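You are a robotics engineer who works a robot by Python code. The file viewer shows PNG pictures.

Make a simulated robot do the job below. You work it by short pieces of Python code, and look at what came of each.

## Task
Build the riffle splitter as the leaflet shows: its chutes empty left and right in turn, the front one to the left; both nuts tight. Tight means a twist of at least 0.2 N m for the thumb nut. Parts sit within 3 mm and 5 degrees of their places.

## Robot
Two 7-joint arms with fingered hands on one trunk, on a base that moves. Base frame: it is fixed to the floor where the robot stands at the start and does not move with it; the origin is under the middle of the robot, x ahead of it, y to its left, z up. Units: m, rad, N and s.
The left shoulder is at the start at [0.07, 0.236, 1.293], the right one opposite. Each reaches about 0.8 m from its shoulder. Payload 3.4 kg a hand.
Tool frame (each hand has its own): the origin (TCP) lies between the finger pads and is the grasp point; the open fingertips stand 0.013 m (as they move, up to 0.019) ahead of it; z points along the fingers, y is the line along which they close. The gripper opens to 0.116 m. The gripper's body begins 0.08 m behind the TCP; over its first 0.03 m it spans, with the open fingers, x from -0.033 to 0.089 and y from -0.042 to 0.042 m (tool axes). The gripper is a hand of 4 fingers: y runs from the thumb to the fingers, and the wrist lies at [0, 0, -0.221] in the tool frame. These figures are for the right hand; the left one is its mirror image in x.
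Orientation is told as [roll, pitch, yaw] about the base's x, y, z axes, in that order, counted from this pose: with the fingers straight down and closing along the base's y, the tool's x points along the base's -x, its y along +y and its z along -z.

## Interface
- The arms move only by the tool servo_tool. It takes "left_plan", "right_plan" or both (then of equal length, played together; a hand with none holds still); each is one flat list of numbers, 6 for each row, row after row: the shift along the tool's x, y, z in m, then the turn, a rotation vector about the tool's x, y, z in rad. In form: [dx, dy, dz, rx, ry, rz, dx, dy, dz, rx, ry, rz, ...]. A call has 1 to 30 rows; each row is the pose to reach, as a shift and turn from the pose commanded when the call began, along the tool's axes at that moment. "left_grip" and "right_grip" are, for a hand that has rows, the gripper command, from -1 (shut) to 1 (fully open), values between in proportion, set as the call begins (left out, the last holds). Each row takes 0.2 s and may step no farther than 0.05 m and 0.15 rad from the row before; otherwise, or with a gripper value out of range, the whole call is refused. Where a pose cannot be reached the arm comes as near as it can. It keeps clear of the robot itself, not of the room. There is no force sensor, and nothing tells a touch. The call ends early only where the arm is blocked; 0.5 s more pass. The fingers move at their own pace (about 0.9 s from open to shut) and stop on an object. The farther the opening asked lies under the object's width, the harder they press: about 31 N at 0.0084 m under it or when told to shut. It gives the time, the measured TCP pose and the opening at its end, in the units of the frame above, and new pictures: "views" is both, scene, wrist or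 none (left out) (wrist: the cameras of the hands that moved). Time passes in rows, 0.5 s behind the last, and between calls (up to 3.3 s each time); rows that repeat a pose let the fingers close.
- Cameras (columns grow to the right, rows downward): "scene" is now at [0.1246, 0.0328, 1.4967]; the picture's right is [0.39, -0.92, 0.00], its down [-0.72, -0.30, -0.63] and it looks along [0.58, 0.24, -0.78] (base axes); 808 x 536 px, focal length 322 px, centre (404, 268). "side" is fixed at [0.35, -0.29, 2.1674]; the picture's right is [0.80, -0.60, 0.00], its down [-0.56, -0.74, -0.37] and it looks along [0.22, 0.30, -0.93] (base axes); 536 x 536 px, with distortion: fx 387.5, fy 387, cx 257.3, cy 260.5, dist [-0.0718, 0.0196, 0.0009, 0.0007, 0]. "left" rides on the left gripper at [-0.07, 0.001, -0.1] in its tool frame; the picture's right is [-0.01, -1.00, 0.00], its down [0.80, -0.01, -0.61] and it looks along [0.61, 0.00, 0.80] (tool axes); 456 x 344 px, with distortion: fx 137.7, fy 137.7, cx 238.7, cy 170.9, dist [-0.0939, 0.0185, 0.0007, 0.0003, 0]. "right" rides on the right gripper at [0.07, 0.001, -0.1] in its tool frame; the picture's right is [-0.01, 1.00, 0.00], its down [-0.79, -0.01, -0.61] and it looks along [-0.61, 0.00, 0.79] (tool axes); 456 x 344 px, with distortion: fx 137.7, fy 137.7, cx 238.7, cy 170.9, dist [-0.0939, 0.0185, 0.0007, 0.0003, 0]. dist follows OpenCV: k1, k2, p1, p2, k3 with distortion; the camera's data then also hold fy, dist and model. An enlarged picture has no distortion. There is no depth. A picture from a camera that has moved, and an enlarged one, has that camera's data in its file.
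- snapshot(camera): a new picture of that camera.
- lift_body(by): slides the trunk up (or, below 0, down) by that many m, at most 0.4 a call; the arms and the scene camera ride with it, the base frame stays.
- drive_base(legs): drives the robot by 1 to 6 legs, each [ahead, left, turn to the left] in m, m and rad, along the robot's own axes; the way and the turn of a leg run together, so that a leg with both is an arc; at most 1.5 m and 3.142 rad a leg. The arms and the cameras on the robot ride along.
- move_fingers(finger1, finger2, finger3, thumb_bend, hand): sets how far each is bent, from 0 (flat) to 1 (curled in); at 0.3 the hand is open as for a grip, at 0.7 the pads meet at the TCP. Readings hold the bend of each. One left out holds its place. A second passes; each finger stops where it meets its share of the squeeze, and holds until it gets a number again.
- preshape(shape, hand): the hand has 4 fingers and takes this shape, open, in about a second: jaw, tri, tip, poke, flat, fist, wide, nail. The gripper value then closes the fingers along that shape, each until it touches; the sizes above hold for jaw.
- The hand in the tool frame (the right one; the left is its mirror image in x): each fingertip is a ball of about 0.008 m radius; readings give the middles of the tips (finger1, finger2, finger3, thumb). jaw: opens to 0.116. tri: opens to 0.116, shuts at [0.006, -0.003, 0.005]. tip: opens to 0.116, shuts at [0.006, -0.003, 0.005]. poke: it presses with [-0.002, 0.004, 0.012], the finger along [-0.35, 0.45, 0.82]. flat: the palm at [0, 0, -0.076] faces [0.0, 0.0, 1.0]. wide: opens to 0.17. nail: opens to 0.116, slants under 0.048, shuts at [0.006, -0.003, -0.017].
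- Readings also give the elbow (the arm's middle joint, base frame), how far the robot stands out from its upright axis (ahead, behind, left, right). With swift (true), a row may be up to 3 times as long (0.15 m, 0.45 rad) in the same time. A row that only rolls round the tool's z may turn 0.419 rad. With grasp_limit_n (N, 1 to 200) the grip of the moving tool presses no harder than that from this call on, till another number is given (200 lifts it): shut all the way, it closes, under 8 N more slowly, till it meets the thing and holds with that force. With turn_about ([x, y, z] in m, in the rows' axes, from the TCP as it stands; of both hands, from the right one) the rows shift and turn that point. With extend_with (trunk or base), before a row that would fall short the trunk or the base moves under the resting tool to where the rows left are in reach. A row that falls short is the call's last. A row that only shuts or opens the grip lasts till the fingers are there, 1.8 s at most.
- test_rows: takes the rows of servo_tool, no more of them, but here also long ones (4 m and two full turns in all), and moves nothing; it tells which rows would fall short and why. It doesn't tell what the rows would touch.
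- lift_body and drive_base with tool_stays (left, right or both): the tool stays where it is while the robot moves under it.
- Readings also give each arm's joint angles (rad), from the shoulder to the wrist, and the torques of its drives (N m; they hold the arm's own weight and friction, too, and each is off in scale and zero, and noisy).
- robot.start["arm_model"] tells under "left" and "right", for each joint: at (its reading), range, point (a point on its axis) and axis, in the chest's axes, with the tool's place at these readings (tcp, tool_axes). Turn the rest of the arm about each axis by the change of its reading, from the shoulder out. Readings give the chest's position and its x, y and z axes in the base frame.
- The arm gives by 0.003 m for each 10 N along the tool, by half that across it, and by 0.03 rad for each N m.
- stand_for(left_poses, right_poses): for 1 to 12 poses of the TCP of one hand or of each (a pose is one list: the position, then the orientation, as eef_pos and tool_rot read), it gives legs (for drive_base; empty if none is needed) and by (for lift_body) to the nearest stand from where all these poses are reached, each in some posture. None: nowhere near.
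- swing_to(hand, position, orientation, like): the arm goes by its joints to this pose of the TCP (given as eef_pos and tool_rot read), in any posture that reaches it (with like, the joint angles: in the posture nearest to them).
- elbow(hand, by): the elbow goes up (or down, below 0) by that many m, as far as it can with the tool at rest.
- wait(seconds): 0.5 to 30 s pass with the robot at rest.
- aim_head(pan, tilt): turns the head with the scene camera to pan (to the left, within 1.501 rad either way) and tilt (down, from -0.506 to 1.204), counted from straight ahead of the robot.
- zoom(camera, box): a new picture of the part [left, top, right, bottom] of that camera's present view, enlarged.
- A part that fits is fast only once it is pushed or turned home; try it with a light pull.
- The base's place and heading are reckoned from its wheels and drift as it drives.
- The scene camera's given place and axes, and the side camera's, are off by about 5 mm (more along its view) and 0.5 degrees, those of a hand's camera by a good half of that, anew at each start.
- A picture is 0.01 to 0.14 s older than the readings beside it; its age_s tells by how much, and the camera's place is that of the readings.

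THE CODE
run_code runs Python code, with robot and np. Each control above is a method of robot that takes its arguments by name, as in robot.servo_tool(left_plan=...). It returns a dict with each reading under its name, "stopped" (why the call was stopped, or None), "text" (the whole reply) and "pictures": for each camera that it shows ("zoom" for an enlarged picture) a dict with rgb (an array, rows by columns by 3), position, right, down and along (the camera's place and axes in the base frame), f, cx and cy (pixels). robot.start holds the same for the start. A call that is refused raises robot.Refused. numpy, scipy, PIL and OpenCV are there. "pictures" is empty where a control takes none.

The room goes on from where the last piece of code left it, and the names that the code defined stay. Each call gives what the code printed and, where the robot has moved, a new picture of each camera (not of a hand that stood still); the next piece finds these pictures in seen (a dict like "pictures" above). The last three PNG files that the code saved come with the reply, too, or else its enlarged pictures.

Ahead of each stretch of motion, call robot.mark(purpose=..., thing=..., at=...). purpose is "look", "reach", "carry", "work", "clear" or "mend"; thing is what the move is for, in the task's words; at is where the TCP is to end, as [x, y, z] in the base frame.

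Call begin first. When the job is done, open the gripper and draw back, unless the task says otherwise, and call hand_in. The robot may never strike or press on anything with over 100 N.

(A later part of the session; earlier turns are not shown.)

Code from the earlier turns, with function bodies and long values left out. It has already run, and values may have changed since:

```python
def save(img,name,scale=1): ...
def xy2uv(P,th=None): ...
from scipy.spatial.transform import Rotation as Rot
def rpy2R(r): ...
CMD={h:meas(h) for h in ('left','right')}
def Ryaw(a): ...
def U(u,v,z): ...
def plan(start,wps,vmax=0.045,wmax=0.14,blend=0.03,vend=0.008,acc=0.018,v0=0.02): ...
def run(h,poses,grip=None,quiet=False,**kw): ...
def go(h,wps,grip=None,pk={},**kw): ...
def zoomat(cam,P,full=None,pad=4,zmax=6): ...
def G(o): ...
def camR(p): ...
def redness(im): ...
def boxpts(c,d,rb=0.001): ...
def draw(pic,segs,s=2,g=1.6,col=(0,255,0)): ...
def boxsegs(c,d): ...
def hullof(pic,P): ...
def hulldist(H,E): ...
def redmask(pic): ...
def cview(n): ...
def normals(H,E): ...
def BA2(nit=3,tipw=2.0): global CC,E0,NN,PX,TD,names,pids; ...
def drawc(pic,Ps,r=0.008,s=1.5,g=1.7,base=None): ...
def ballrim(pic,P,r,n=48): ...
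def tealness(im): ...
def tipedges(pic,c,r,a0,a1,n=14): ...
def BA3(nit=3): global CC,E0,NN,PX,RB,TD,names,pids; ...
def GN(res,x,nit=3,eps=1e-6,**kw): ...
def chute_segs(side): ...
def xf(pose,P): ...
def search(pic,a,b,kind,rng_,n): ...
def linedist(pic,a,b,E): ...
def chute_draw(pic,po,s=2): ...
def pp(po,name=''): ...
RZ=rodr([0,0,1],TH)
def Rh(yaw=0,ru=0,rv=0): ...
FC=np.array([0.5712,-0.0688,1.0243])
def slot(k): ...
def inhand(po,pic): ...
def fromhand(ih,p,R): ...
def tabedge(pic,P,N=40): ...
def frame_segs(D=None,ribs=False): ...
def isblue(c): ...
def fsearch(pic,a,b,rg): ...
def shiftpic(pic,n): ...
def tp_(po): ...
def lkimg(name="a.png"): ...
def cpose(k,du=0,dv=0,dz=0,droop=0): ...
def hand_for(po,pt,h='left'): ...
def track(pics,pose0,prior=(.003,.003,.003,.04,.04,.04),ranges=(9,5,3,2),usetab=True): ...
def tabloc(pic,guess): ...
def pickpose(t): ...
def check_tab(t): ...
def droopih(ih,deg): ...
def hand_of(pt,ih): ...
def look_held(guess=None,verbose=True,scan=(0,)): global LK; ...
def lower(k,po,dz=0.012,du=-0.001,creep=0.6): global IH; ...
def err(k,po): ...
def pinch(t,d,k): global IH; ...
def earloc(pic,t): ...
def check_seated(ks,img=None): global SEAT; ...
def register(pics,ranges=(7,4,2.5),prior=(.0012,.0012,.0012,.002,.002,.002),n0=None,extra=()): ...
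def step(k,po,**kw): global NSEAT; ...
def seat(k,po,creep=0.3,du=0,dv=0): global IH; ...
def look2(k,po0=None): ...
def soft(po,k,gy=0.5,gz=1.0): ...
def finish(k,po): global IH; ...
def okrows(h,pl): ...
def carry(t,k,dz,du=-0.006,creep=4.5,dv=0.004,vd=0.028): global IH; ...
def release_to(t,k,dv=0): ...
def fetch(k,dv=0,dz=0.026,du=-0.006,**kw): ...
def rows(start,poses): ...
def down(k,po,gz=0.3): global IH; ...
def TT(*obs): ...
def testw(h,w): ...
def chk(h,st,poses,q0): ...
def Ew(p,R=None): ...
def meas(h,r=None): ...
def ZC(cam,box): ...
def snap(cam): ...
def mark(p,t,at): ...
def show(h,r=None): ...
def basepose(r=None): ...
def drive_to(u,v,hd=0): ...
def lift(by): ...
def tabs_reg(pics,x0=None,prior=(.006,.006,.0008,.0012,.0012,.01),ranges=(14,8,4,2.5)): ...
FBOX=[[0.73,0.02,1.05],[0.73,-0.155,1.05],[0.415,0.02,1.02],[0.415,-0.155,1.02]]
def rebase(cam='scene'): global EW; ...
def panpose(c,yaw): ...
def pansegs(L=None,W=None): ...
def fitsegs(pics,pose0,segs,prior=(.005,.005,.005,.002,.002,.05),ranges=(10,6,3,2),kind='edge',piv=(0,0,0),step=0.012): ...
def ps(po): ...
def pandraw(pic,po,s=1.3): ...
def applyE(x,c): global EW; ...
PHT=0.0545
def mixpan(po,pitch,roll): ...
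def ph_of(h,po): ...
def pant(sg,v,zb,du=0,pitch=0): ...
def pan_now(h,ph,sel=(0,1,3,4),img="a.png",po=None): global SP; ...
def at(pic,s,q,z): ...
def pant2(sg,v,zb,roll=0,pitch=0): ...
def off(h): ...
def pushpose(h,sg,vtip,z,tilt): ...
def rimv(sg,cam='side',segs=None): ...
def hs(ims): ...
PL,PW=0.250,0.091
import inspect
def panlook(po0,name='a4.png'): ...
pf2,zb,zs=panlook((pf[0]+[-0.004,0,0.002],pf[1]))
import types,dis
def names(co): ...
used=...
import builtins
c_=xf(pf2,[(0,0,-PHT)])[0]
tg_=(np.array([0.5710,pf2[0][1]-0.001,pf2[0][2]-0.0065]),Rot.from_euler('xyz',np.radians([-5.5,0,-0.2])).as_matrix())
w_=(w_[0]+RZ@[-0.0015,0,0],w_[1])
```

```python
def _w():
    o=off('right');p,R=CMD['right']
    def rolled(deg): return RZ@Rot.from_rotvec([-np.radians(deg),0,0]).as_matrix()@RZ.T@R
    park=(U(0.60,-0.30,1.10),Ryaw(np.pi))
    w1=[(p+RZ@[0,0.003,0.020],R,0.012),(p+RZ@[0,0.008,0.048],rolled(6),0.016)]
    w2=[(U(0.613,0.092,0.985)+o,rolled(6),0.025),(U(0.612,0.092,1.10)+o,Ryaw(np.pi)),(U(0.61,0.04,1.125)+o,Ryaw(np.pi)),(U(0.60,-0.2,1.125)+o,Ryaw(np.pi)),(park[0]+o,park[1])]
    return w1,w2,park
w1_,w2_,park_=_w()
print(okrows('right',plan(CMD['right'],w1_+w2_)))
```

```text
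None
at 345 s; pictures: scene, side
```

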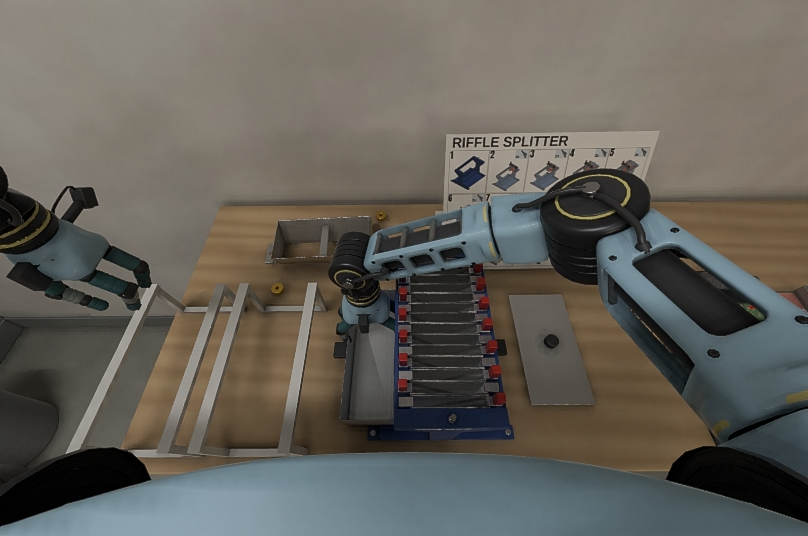

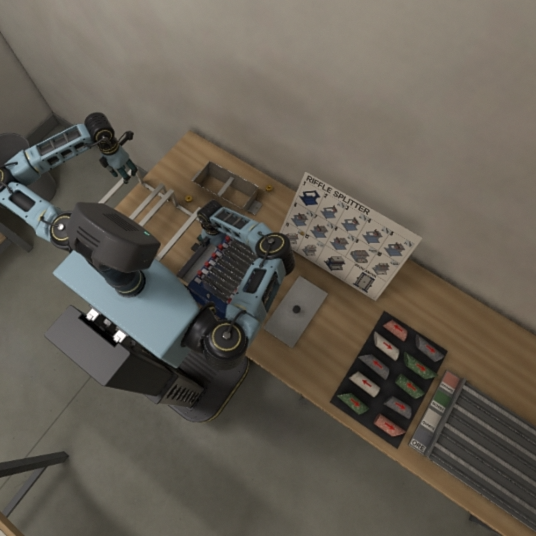

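```python
mark('clear','left pan',park_[0])
run('right',[CMD['right']],grip=G(0.104),quiet=True)
go('right',w1_,pk=dict(v0=0.008,vend=0.014))
go('right',w2_,grip=G(0.05),pk=dict(v0=0.012,blend=0.05))
pd=rimv(+1,'side');pq=rimv(+1,'scene')
pf4,inf=fitsegs([pd,pq],pant2(+1,0.125,0.853,3),pansegs(),prior=(.01,.01,.01,.1,.1,.05),ranges=(10,6,4,3,2))
print(inf,ps(pf4));print(np.round(xf(pf4,[(PL/2,PW/2,0),(PL/2,-PW/2,0),(-PL/2,PW/2,0),(-PL/2,-PW/2,0)]),4))
save(hs([pandraw(pd,pf4,1.6),pandraw(pq,pf4,1.3)]),'a5.png',1)
```

```text
right t 347.8 uvz [0.6117 0.0684 0.9368] rot [ 0.142 -0.086  3.134] err mm [-7.  -0.8  1.9] rerr [ 0.001 -0.008 -0.   ] open 0.1048 q [ 1.46 -0.14 -1.95  1.34 -1.52  1.34 -0.1 ] chestz 1.3103
right t 351.4 uvz [ 0.596  -0.2986  1.0987] rot [-0.001  0.004  3.137] err mm [-9.4 -0.3  1.9] rerr [ 0.002 -0.004 -0.004] open 0.0497 q [ 1.72  1.44 -1.7   2.32 -1.55  1.57 -0.7 ] chestz 1.3128
{'n': 87, 'inl': 0.99} ([0.569, 0.0616, 0.9122], [-8.11, 0.31, 0.15])
[[0.6939 0.1069 0.9051]
 [0.6942 0.0169 0.9179]
 [0.4439 0.1063 0.9064]
 [0.4442 0.0162 0.9193]]
at 351 s; pictures: scene, right, side, a5.png
```

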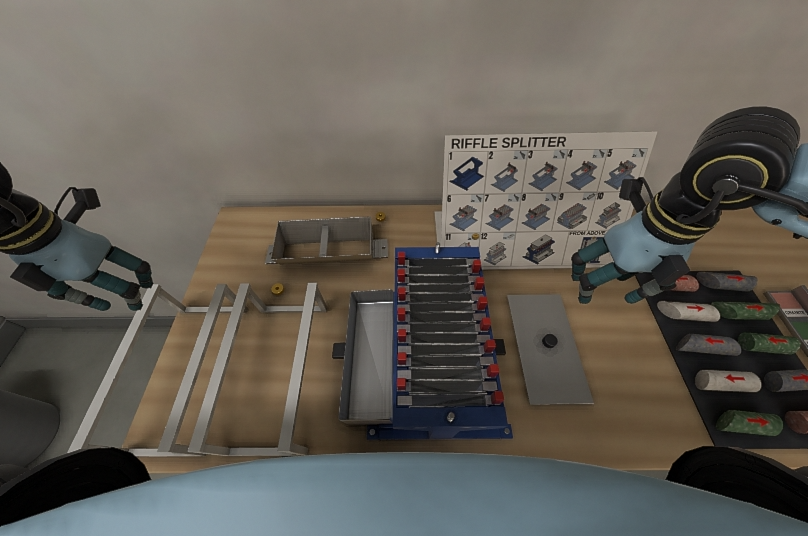

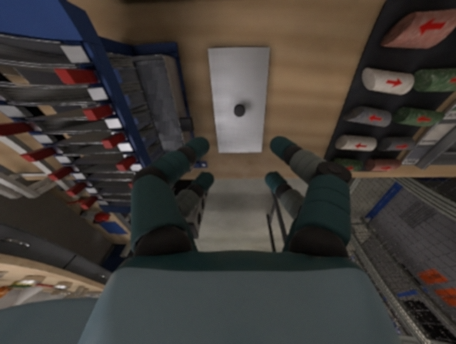

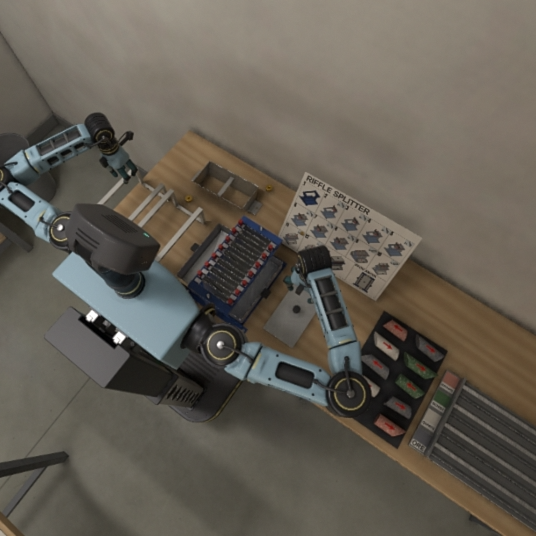

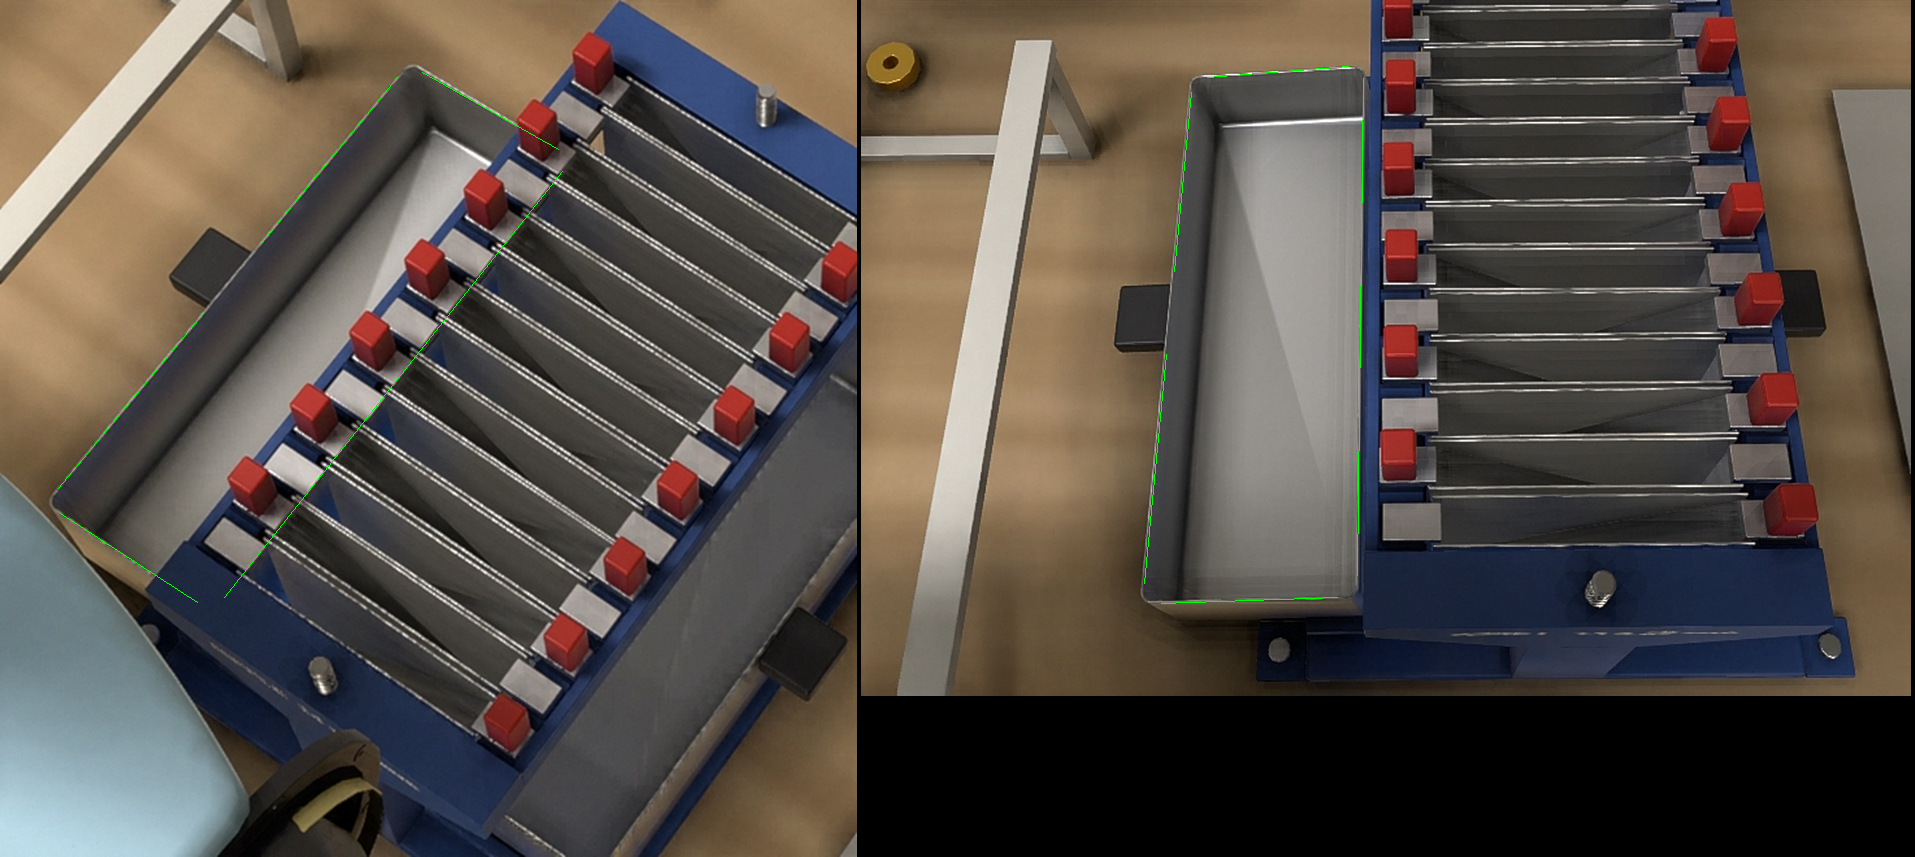

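```python
def _w():
    fd=snap('scene');fp=zoomat('scene',FBOX,fd,pad=10);x,inf=tabs_reg([fp],prior=(.002,.002,.001,.001,.001,.0015),ranges=(5,4,2.5));print(x,inf)
    a=shiftpic(zoomat('scene',[[0.42,0.0,0.85],[0.47,0.12,0.92],[0.42,0.12,0.85]],fd),x)
    b=shiftpic(zoomat('scene',[[0.66,0.0,0.85],[0.73,0.12,0.92],[0.66,0.12,0.85]],fd),x)
    c=zoomat('left',[[0.42,0.0,0.85],[0.73,0.12,0.92],[0.42,0.12,0.85],[0.73,0,0.85]])
    return a,b,c
za,zb,zc=_w()
save(np.clip(za['rgb']*2.8,0,255),'a6.png',1.6)
save(np.clip(zb['rgb']*2.2,0,255),'b6.png',1.3)
save(np.clip(zc['rgb']*1.8,0,255),'c6.png',2.2)
```

```text
[ 0.0001 -0.0001  0.0001  0.0004 -0.0008  0.0003] {'tabs': 14, 'n': 346, 'inl': 0.84}
at 351 s; pictures: a6.png, b6.png, c6.png
```

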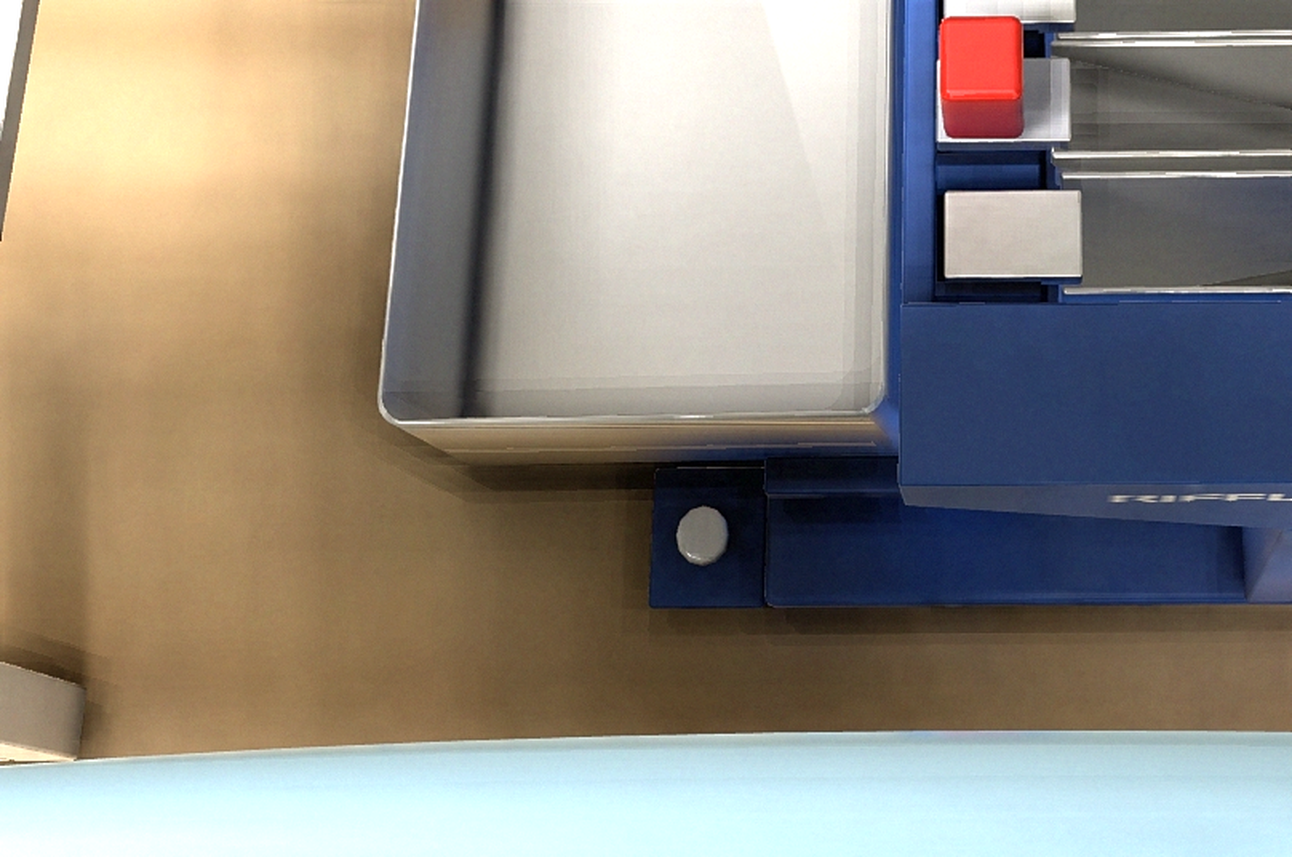

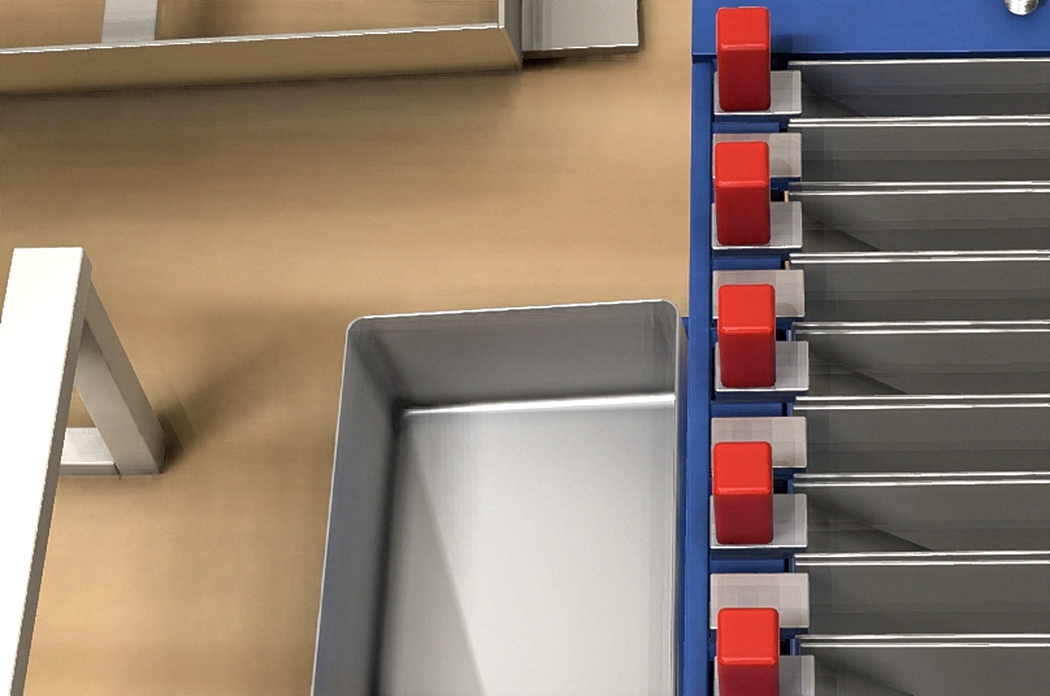

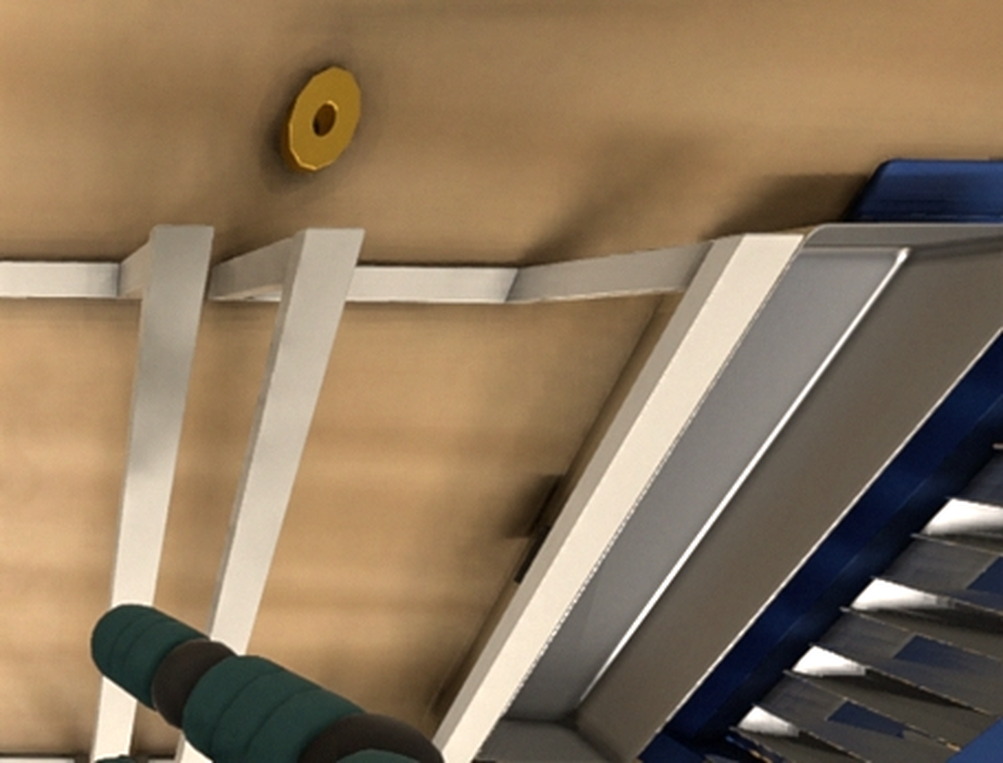

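```python
def _w():
    o=off('left')
    a=pushpose('left',+1,0.194,0.895,-10);z_=a[1][:,2]
    w=[(a[0]-0.16*z_+RZ@[0,0.02,0]+o,a[1]),(a[0]-0.10*z_+o,a[1],0.035),(a[0]-0.035*z_+o,a[1],0.025)]
    e=pushpose('left',+1,0.109,0.895,10)
    okrows('left',plan(CMD['left'],w+[(a[0]+o,a[1]),(e[0]+o,e[1])]))
    return w,a,e
w1_,pa_,pe_=_w()
mark('reach','left pan',pa_[0])
go('left',w1_,grip=G(0.105),pk=dict(blend=0.05,vend=0.012))
print(xy2uv(meas('left')[0]-(pa_[0]-0.035*pa_[1][:,2])))
save(np.clip(snap('left')['rgb']*1.4,0,255),'a7.png',2.2)
save(np.clip(zoomat('scene',[[0.45,0.0,0.85],[0.7,0.2,1.0],[0.45,0.2,0.85]])['rgb']*1.8,0,255),'b7.png',1.3)
```

```text
left t 355.8 uvz [0.5714 0.1372 0.9381] rot [-0.004 -0.175  1.571] err mm [-2.6 -3.3 -0.4] rerr [ 0.002 -0.004 -0.   ] open 0.105 q [ 1.42  0.69 -1.97  2.16 -1.97  1.41  1.56] chestz 1.3128
[0.0002 0.0003 0.0004]
at 356 s; pictures: scene, left, side, a7.png, b7.png
```

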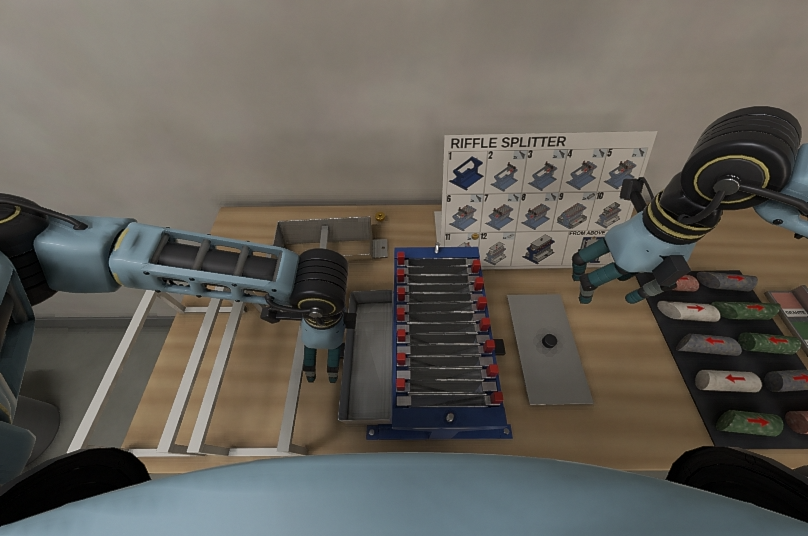

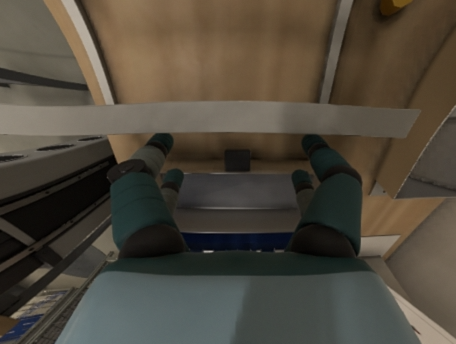

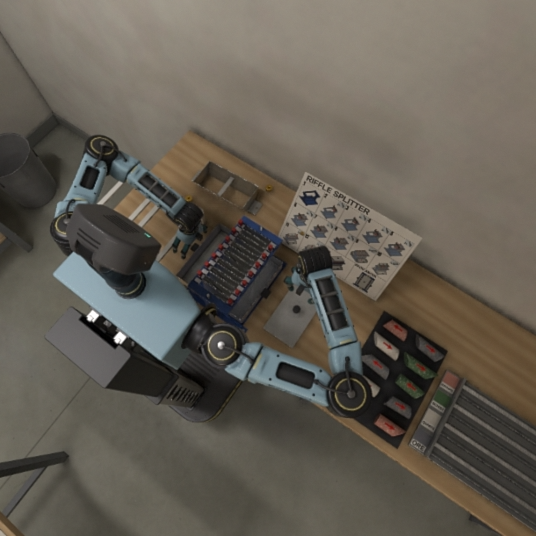

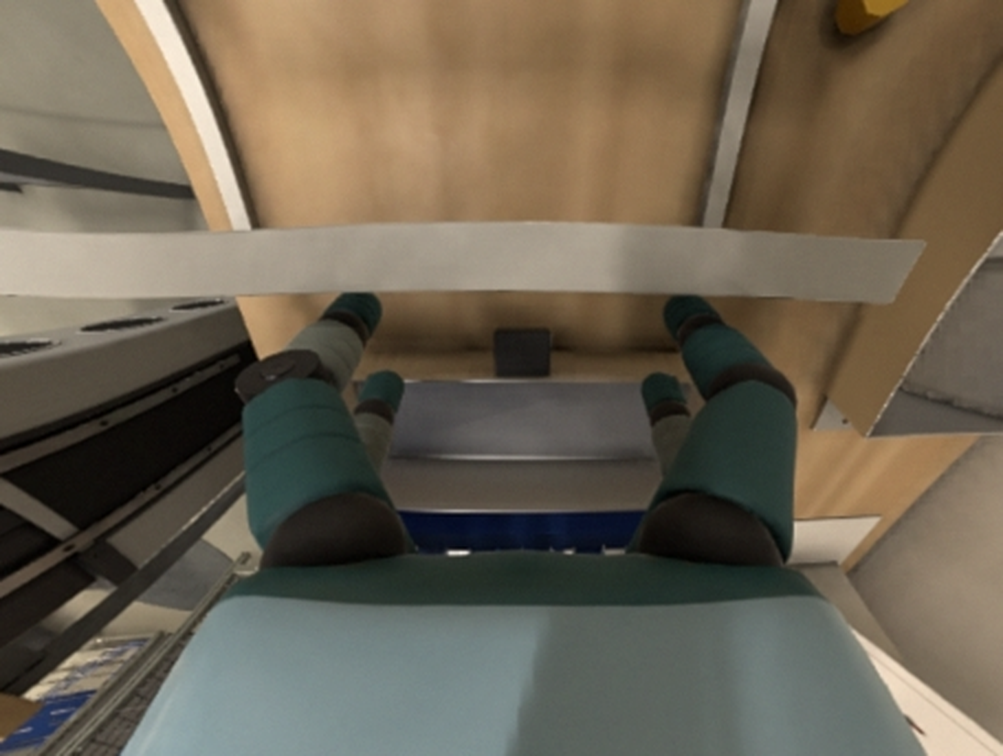

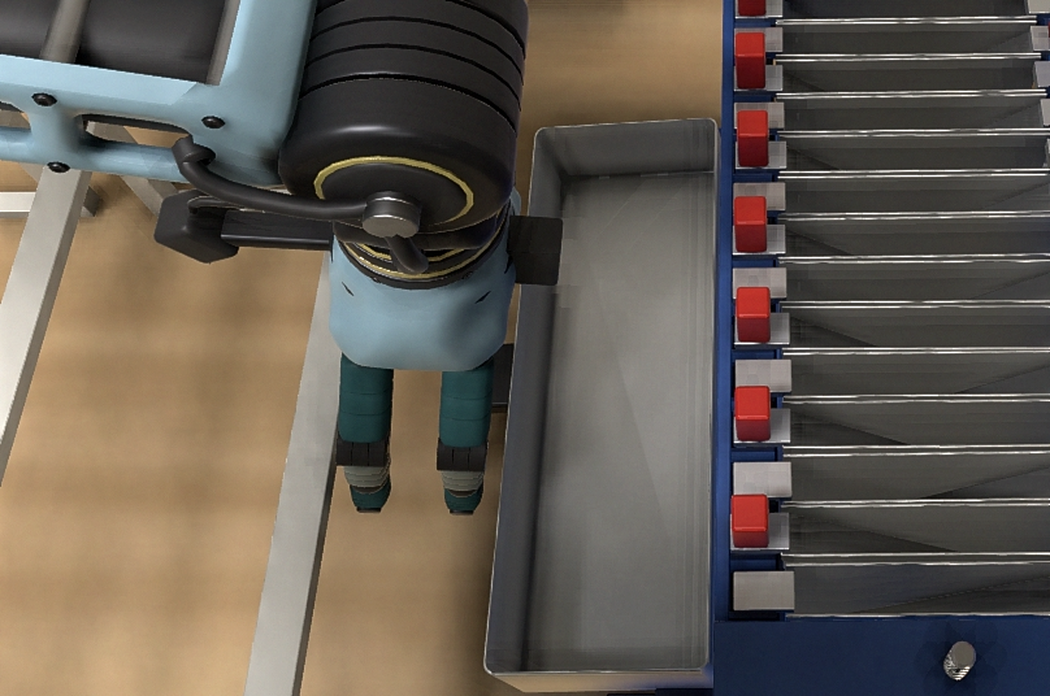

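```python
def _w():
    o=off('left')
    m=pushpose('left',+1,0.130,0.895,5.2)
    return [(pa_[0]+o,pa_[1],0.015),(m[0]+o+RZ@[0.002,0,0],m[1],0.010)]
mark('work','left pan',pe_[0])
go('left',_w(),pk=dict(blend=0.012,v0=0.012,vend=0.007))
print(xy2uv(meas('left')[0]+meas('left')[1]@[0.019,0,0.005])-[FC[0],FC[1],0])
save(np.clip(snap('left')['rgb']*1.6,0,255),'a7.png',2.2)
save(np.clip(zoomat('scene',[[0.42,-0.05,0.85],[0.55,0.12,0.92],[0.42,0.12,0.85]])['rgb']*2.5,0,255),'b7.png',1.3)
```

```text
left t 358.9 uvz [0.5703 0.0821 0.8977] rot [0.004 0.084 1.569] err mm [-5.5 -1.7 -0.9] rerr [ 0.005  0.006 -0.002] open 0.1051 q [ 1.31  0.69 -1.96  2.08 -2.04  1.13  1.52] chestz 1.3097
[-0.001   0.1316  0.8943]
at 359 s; pictures: scene, left, side, a7.png, b7.png
```

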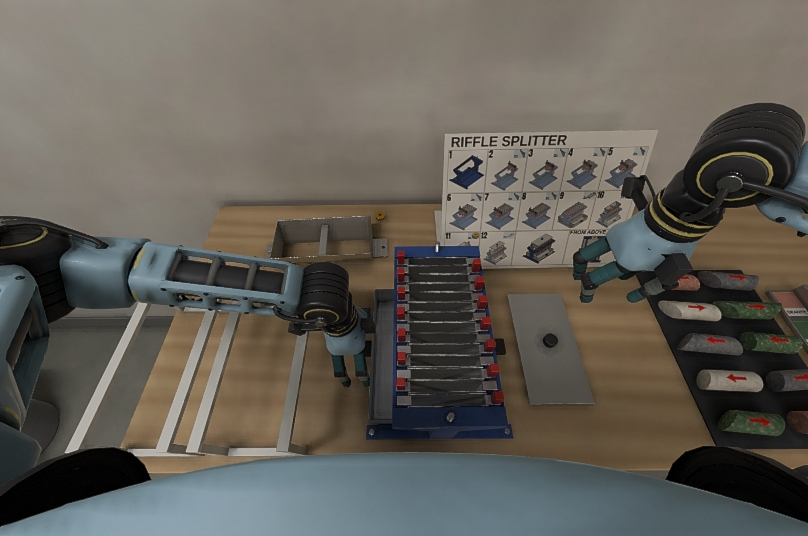

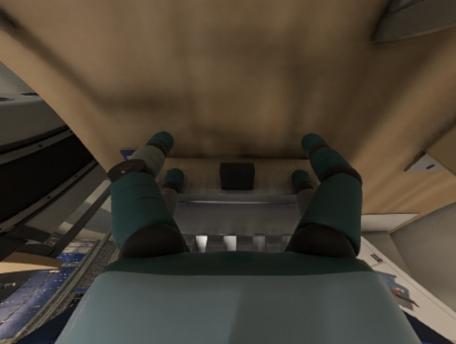

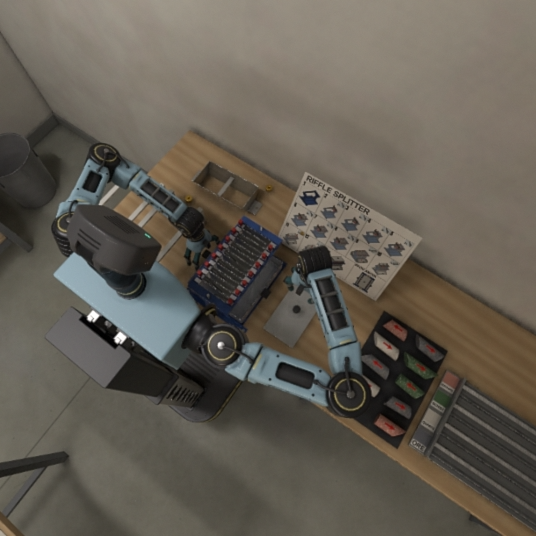

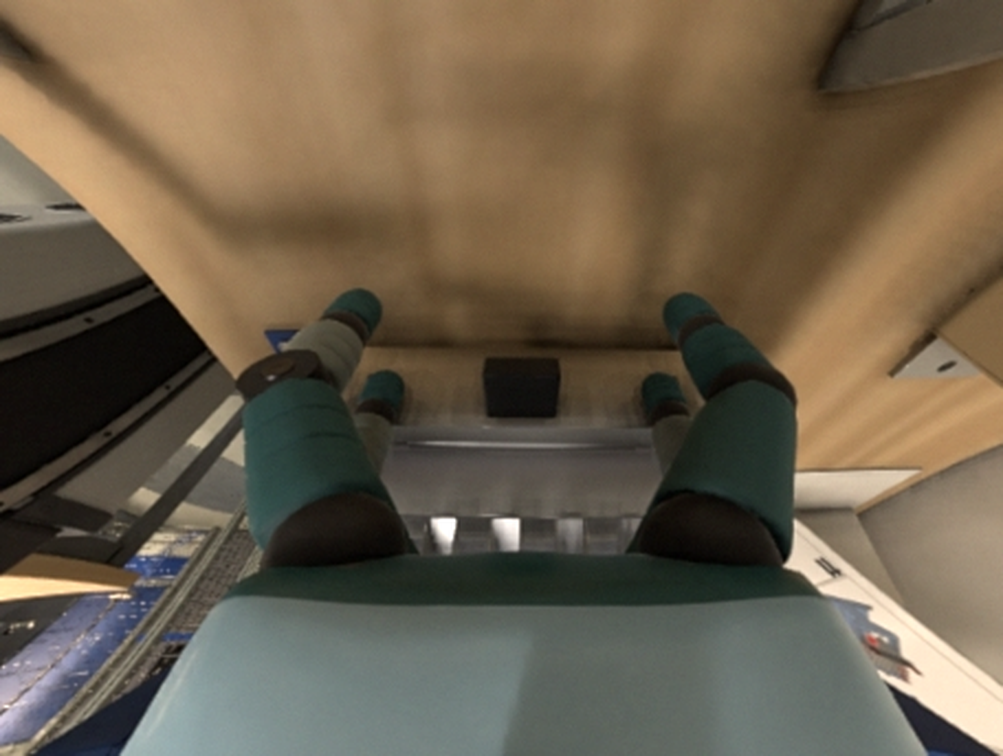

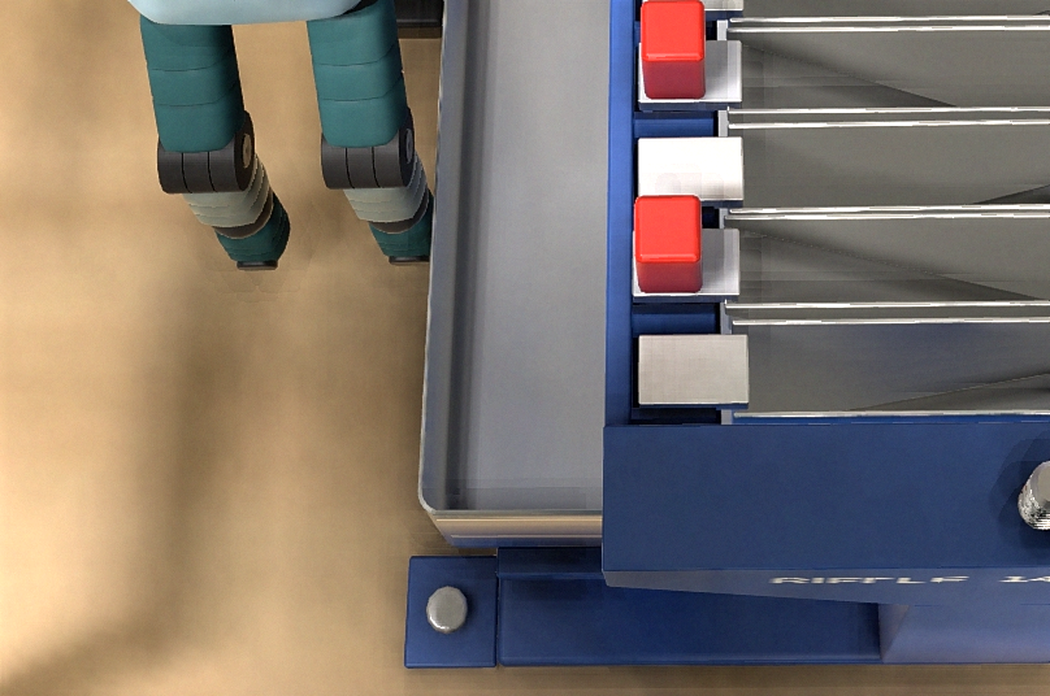

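```python
def _w():
    o=off('left');m=pushpose('left',+1,0.1085,0.895,10.5)
    return [(m[0]+o+RZ@[0.001,0,0],m[1],0.007)]
go('left',_w(),pk=dict(v0=0.007,vend=0.003))
print(xy2uv(meas('left')[0]+meas('left')[1]@[0.019,0,0.005])-[FC[0],FC[1],0])
def panpair():
    fd=snap('scene');fp=zoomat('scene',FBOX,fd,pad=10);x,inf=tabs_reg([fp],prior=(.002,.002,.001,.001,.001,.0015),ranges=(5,4,2.5))
    return shiftpic(zoomat('scene',[[0.42,-0.05,0.85],[0.55,0.12,0.92],[0.42,0.12,0.85]],fd),x)
za=panpair()
save(np.clip(snap('left')['rgb']*1.6,0,255),'a7.png',2.2)
save(draw(za,[((0.42,FC[1]+0.104,0.9105),(0.56,FC[1]+0.104,0.9105))],1.3,2.5),'b7.png',1)
```

```text
left t 360.4 uvz [0.5745 0.0616 0.8976] rot [0.003 0.175 1.573] err mm [-3.2  0.6  0.2] rerr [0.007 0.005 0.002] open 0.1056 q [ 1.27  0.68 -1.93  2.06 -2.05  1.05  1.51] chestz 1.311
[0.0033 0.1109 0.896 ]
at 360 s; pictures: scene, left, side, a7.png, b7.png
```

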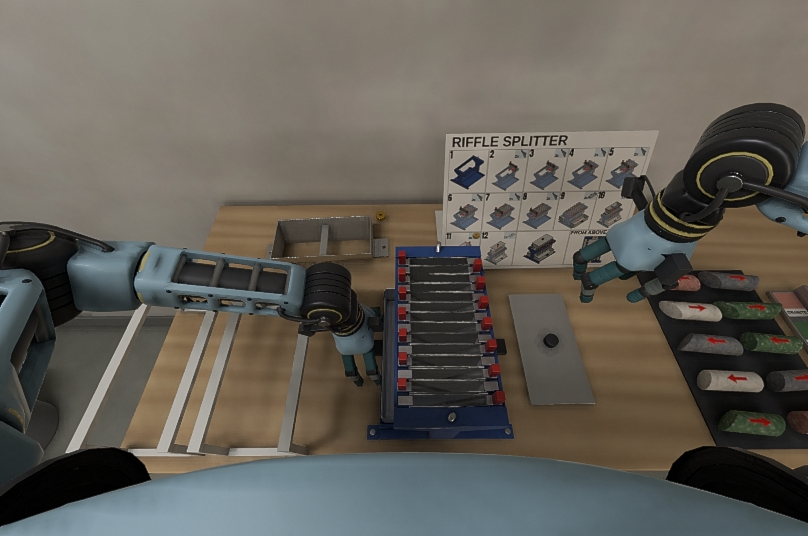

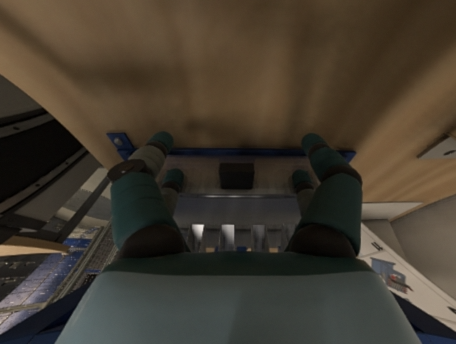

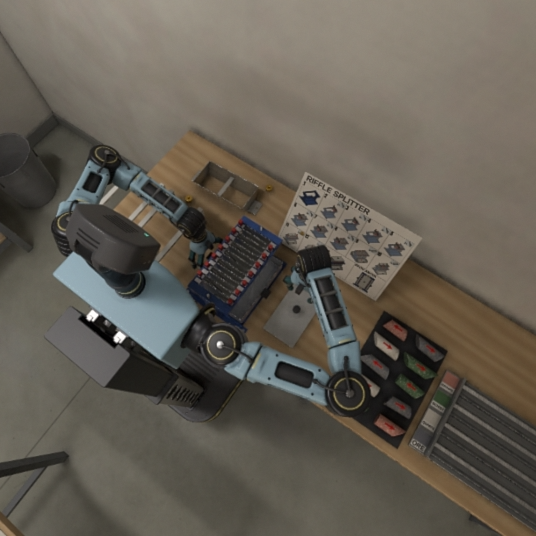

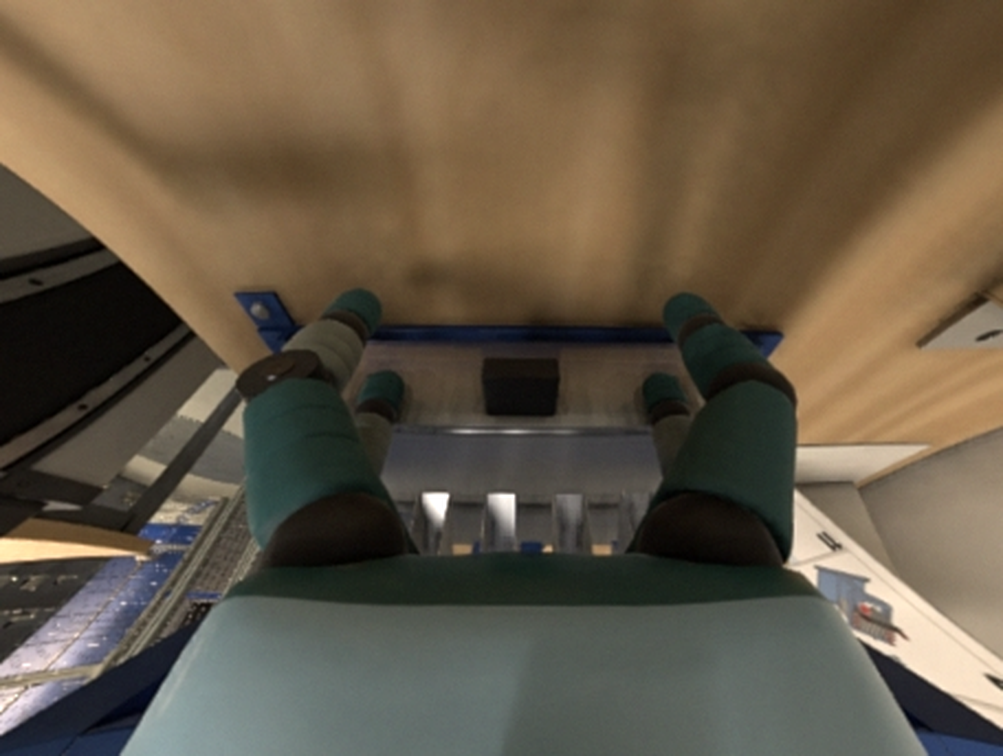

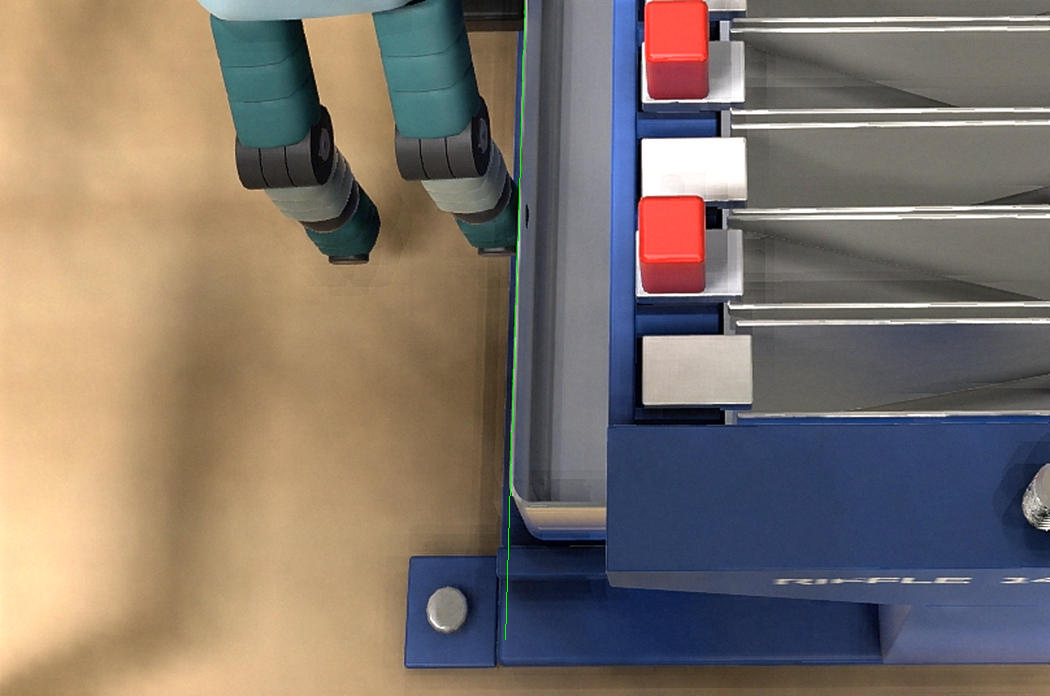

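```python
def regd(cam,P,pad=4):
    fd=snap(cam);fp=zoomat(cam,FBOX,fd,pad=10);x,inf=tabs_reg([fp],prior=(.002,.002,.001,.001,.001,.0015),ranges=(5,4,2.5))
    return shiftpic(zoomat(cam,P,fd,pad),x)
HB_=[[0.77,0.03,0.85],[0.91,0.35,0.91],[0.77,0.35,0.85],[0.91,0.03,0.91]]
hq=regd('scene',HB_);hd=regd('side',HB_)
save(np.clip(hq['rgb']*1.8,0,255),'a8.png',2)
save(np.clip(hd['rgb']*1.6,0,255),'b8.png',2)
zl=ZC('scene',[440,200,600,275]);save(np.clip(zl['rgb']*1.5,0,255),'c8.png',2)
```

```text
at 360 s; pictures: a8.png, b8.png, c8.png
```

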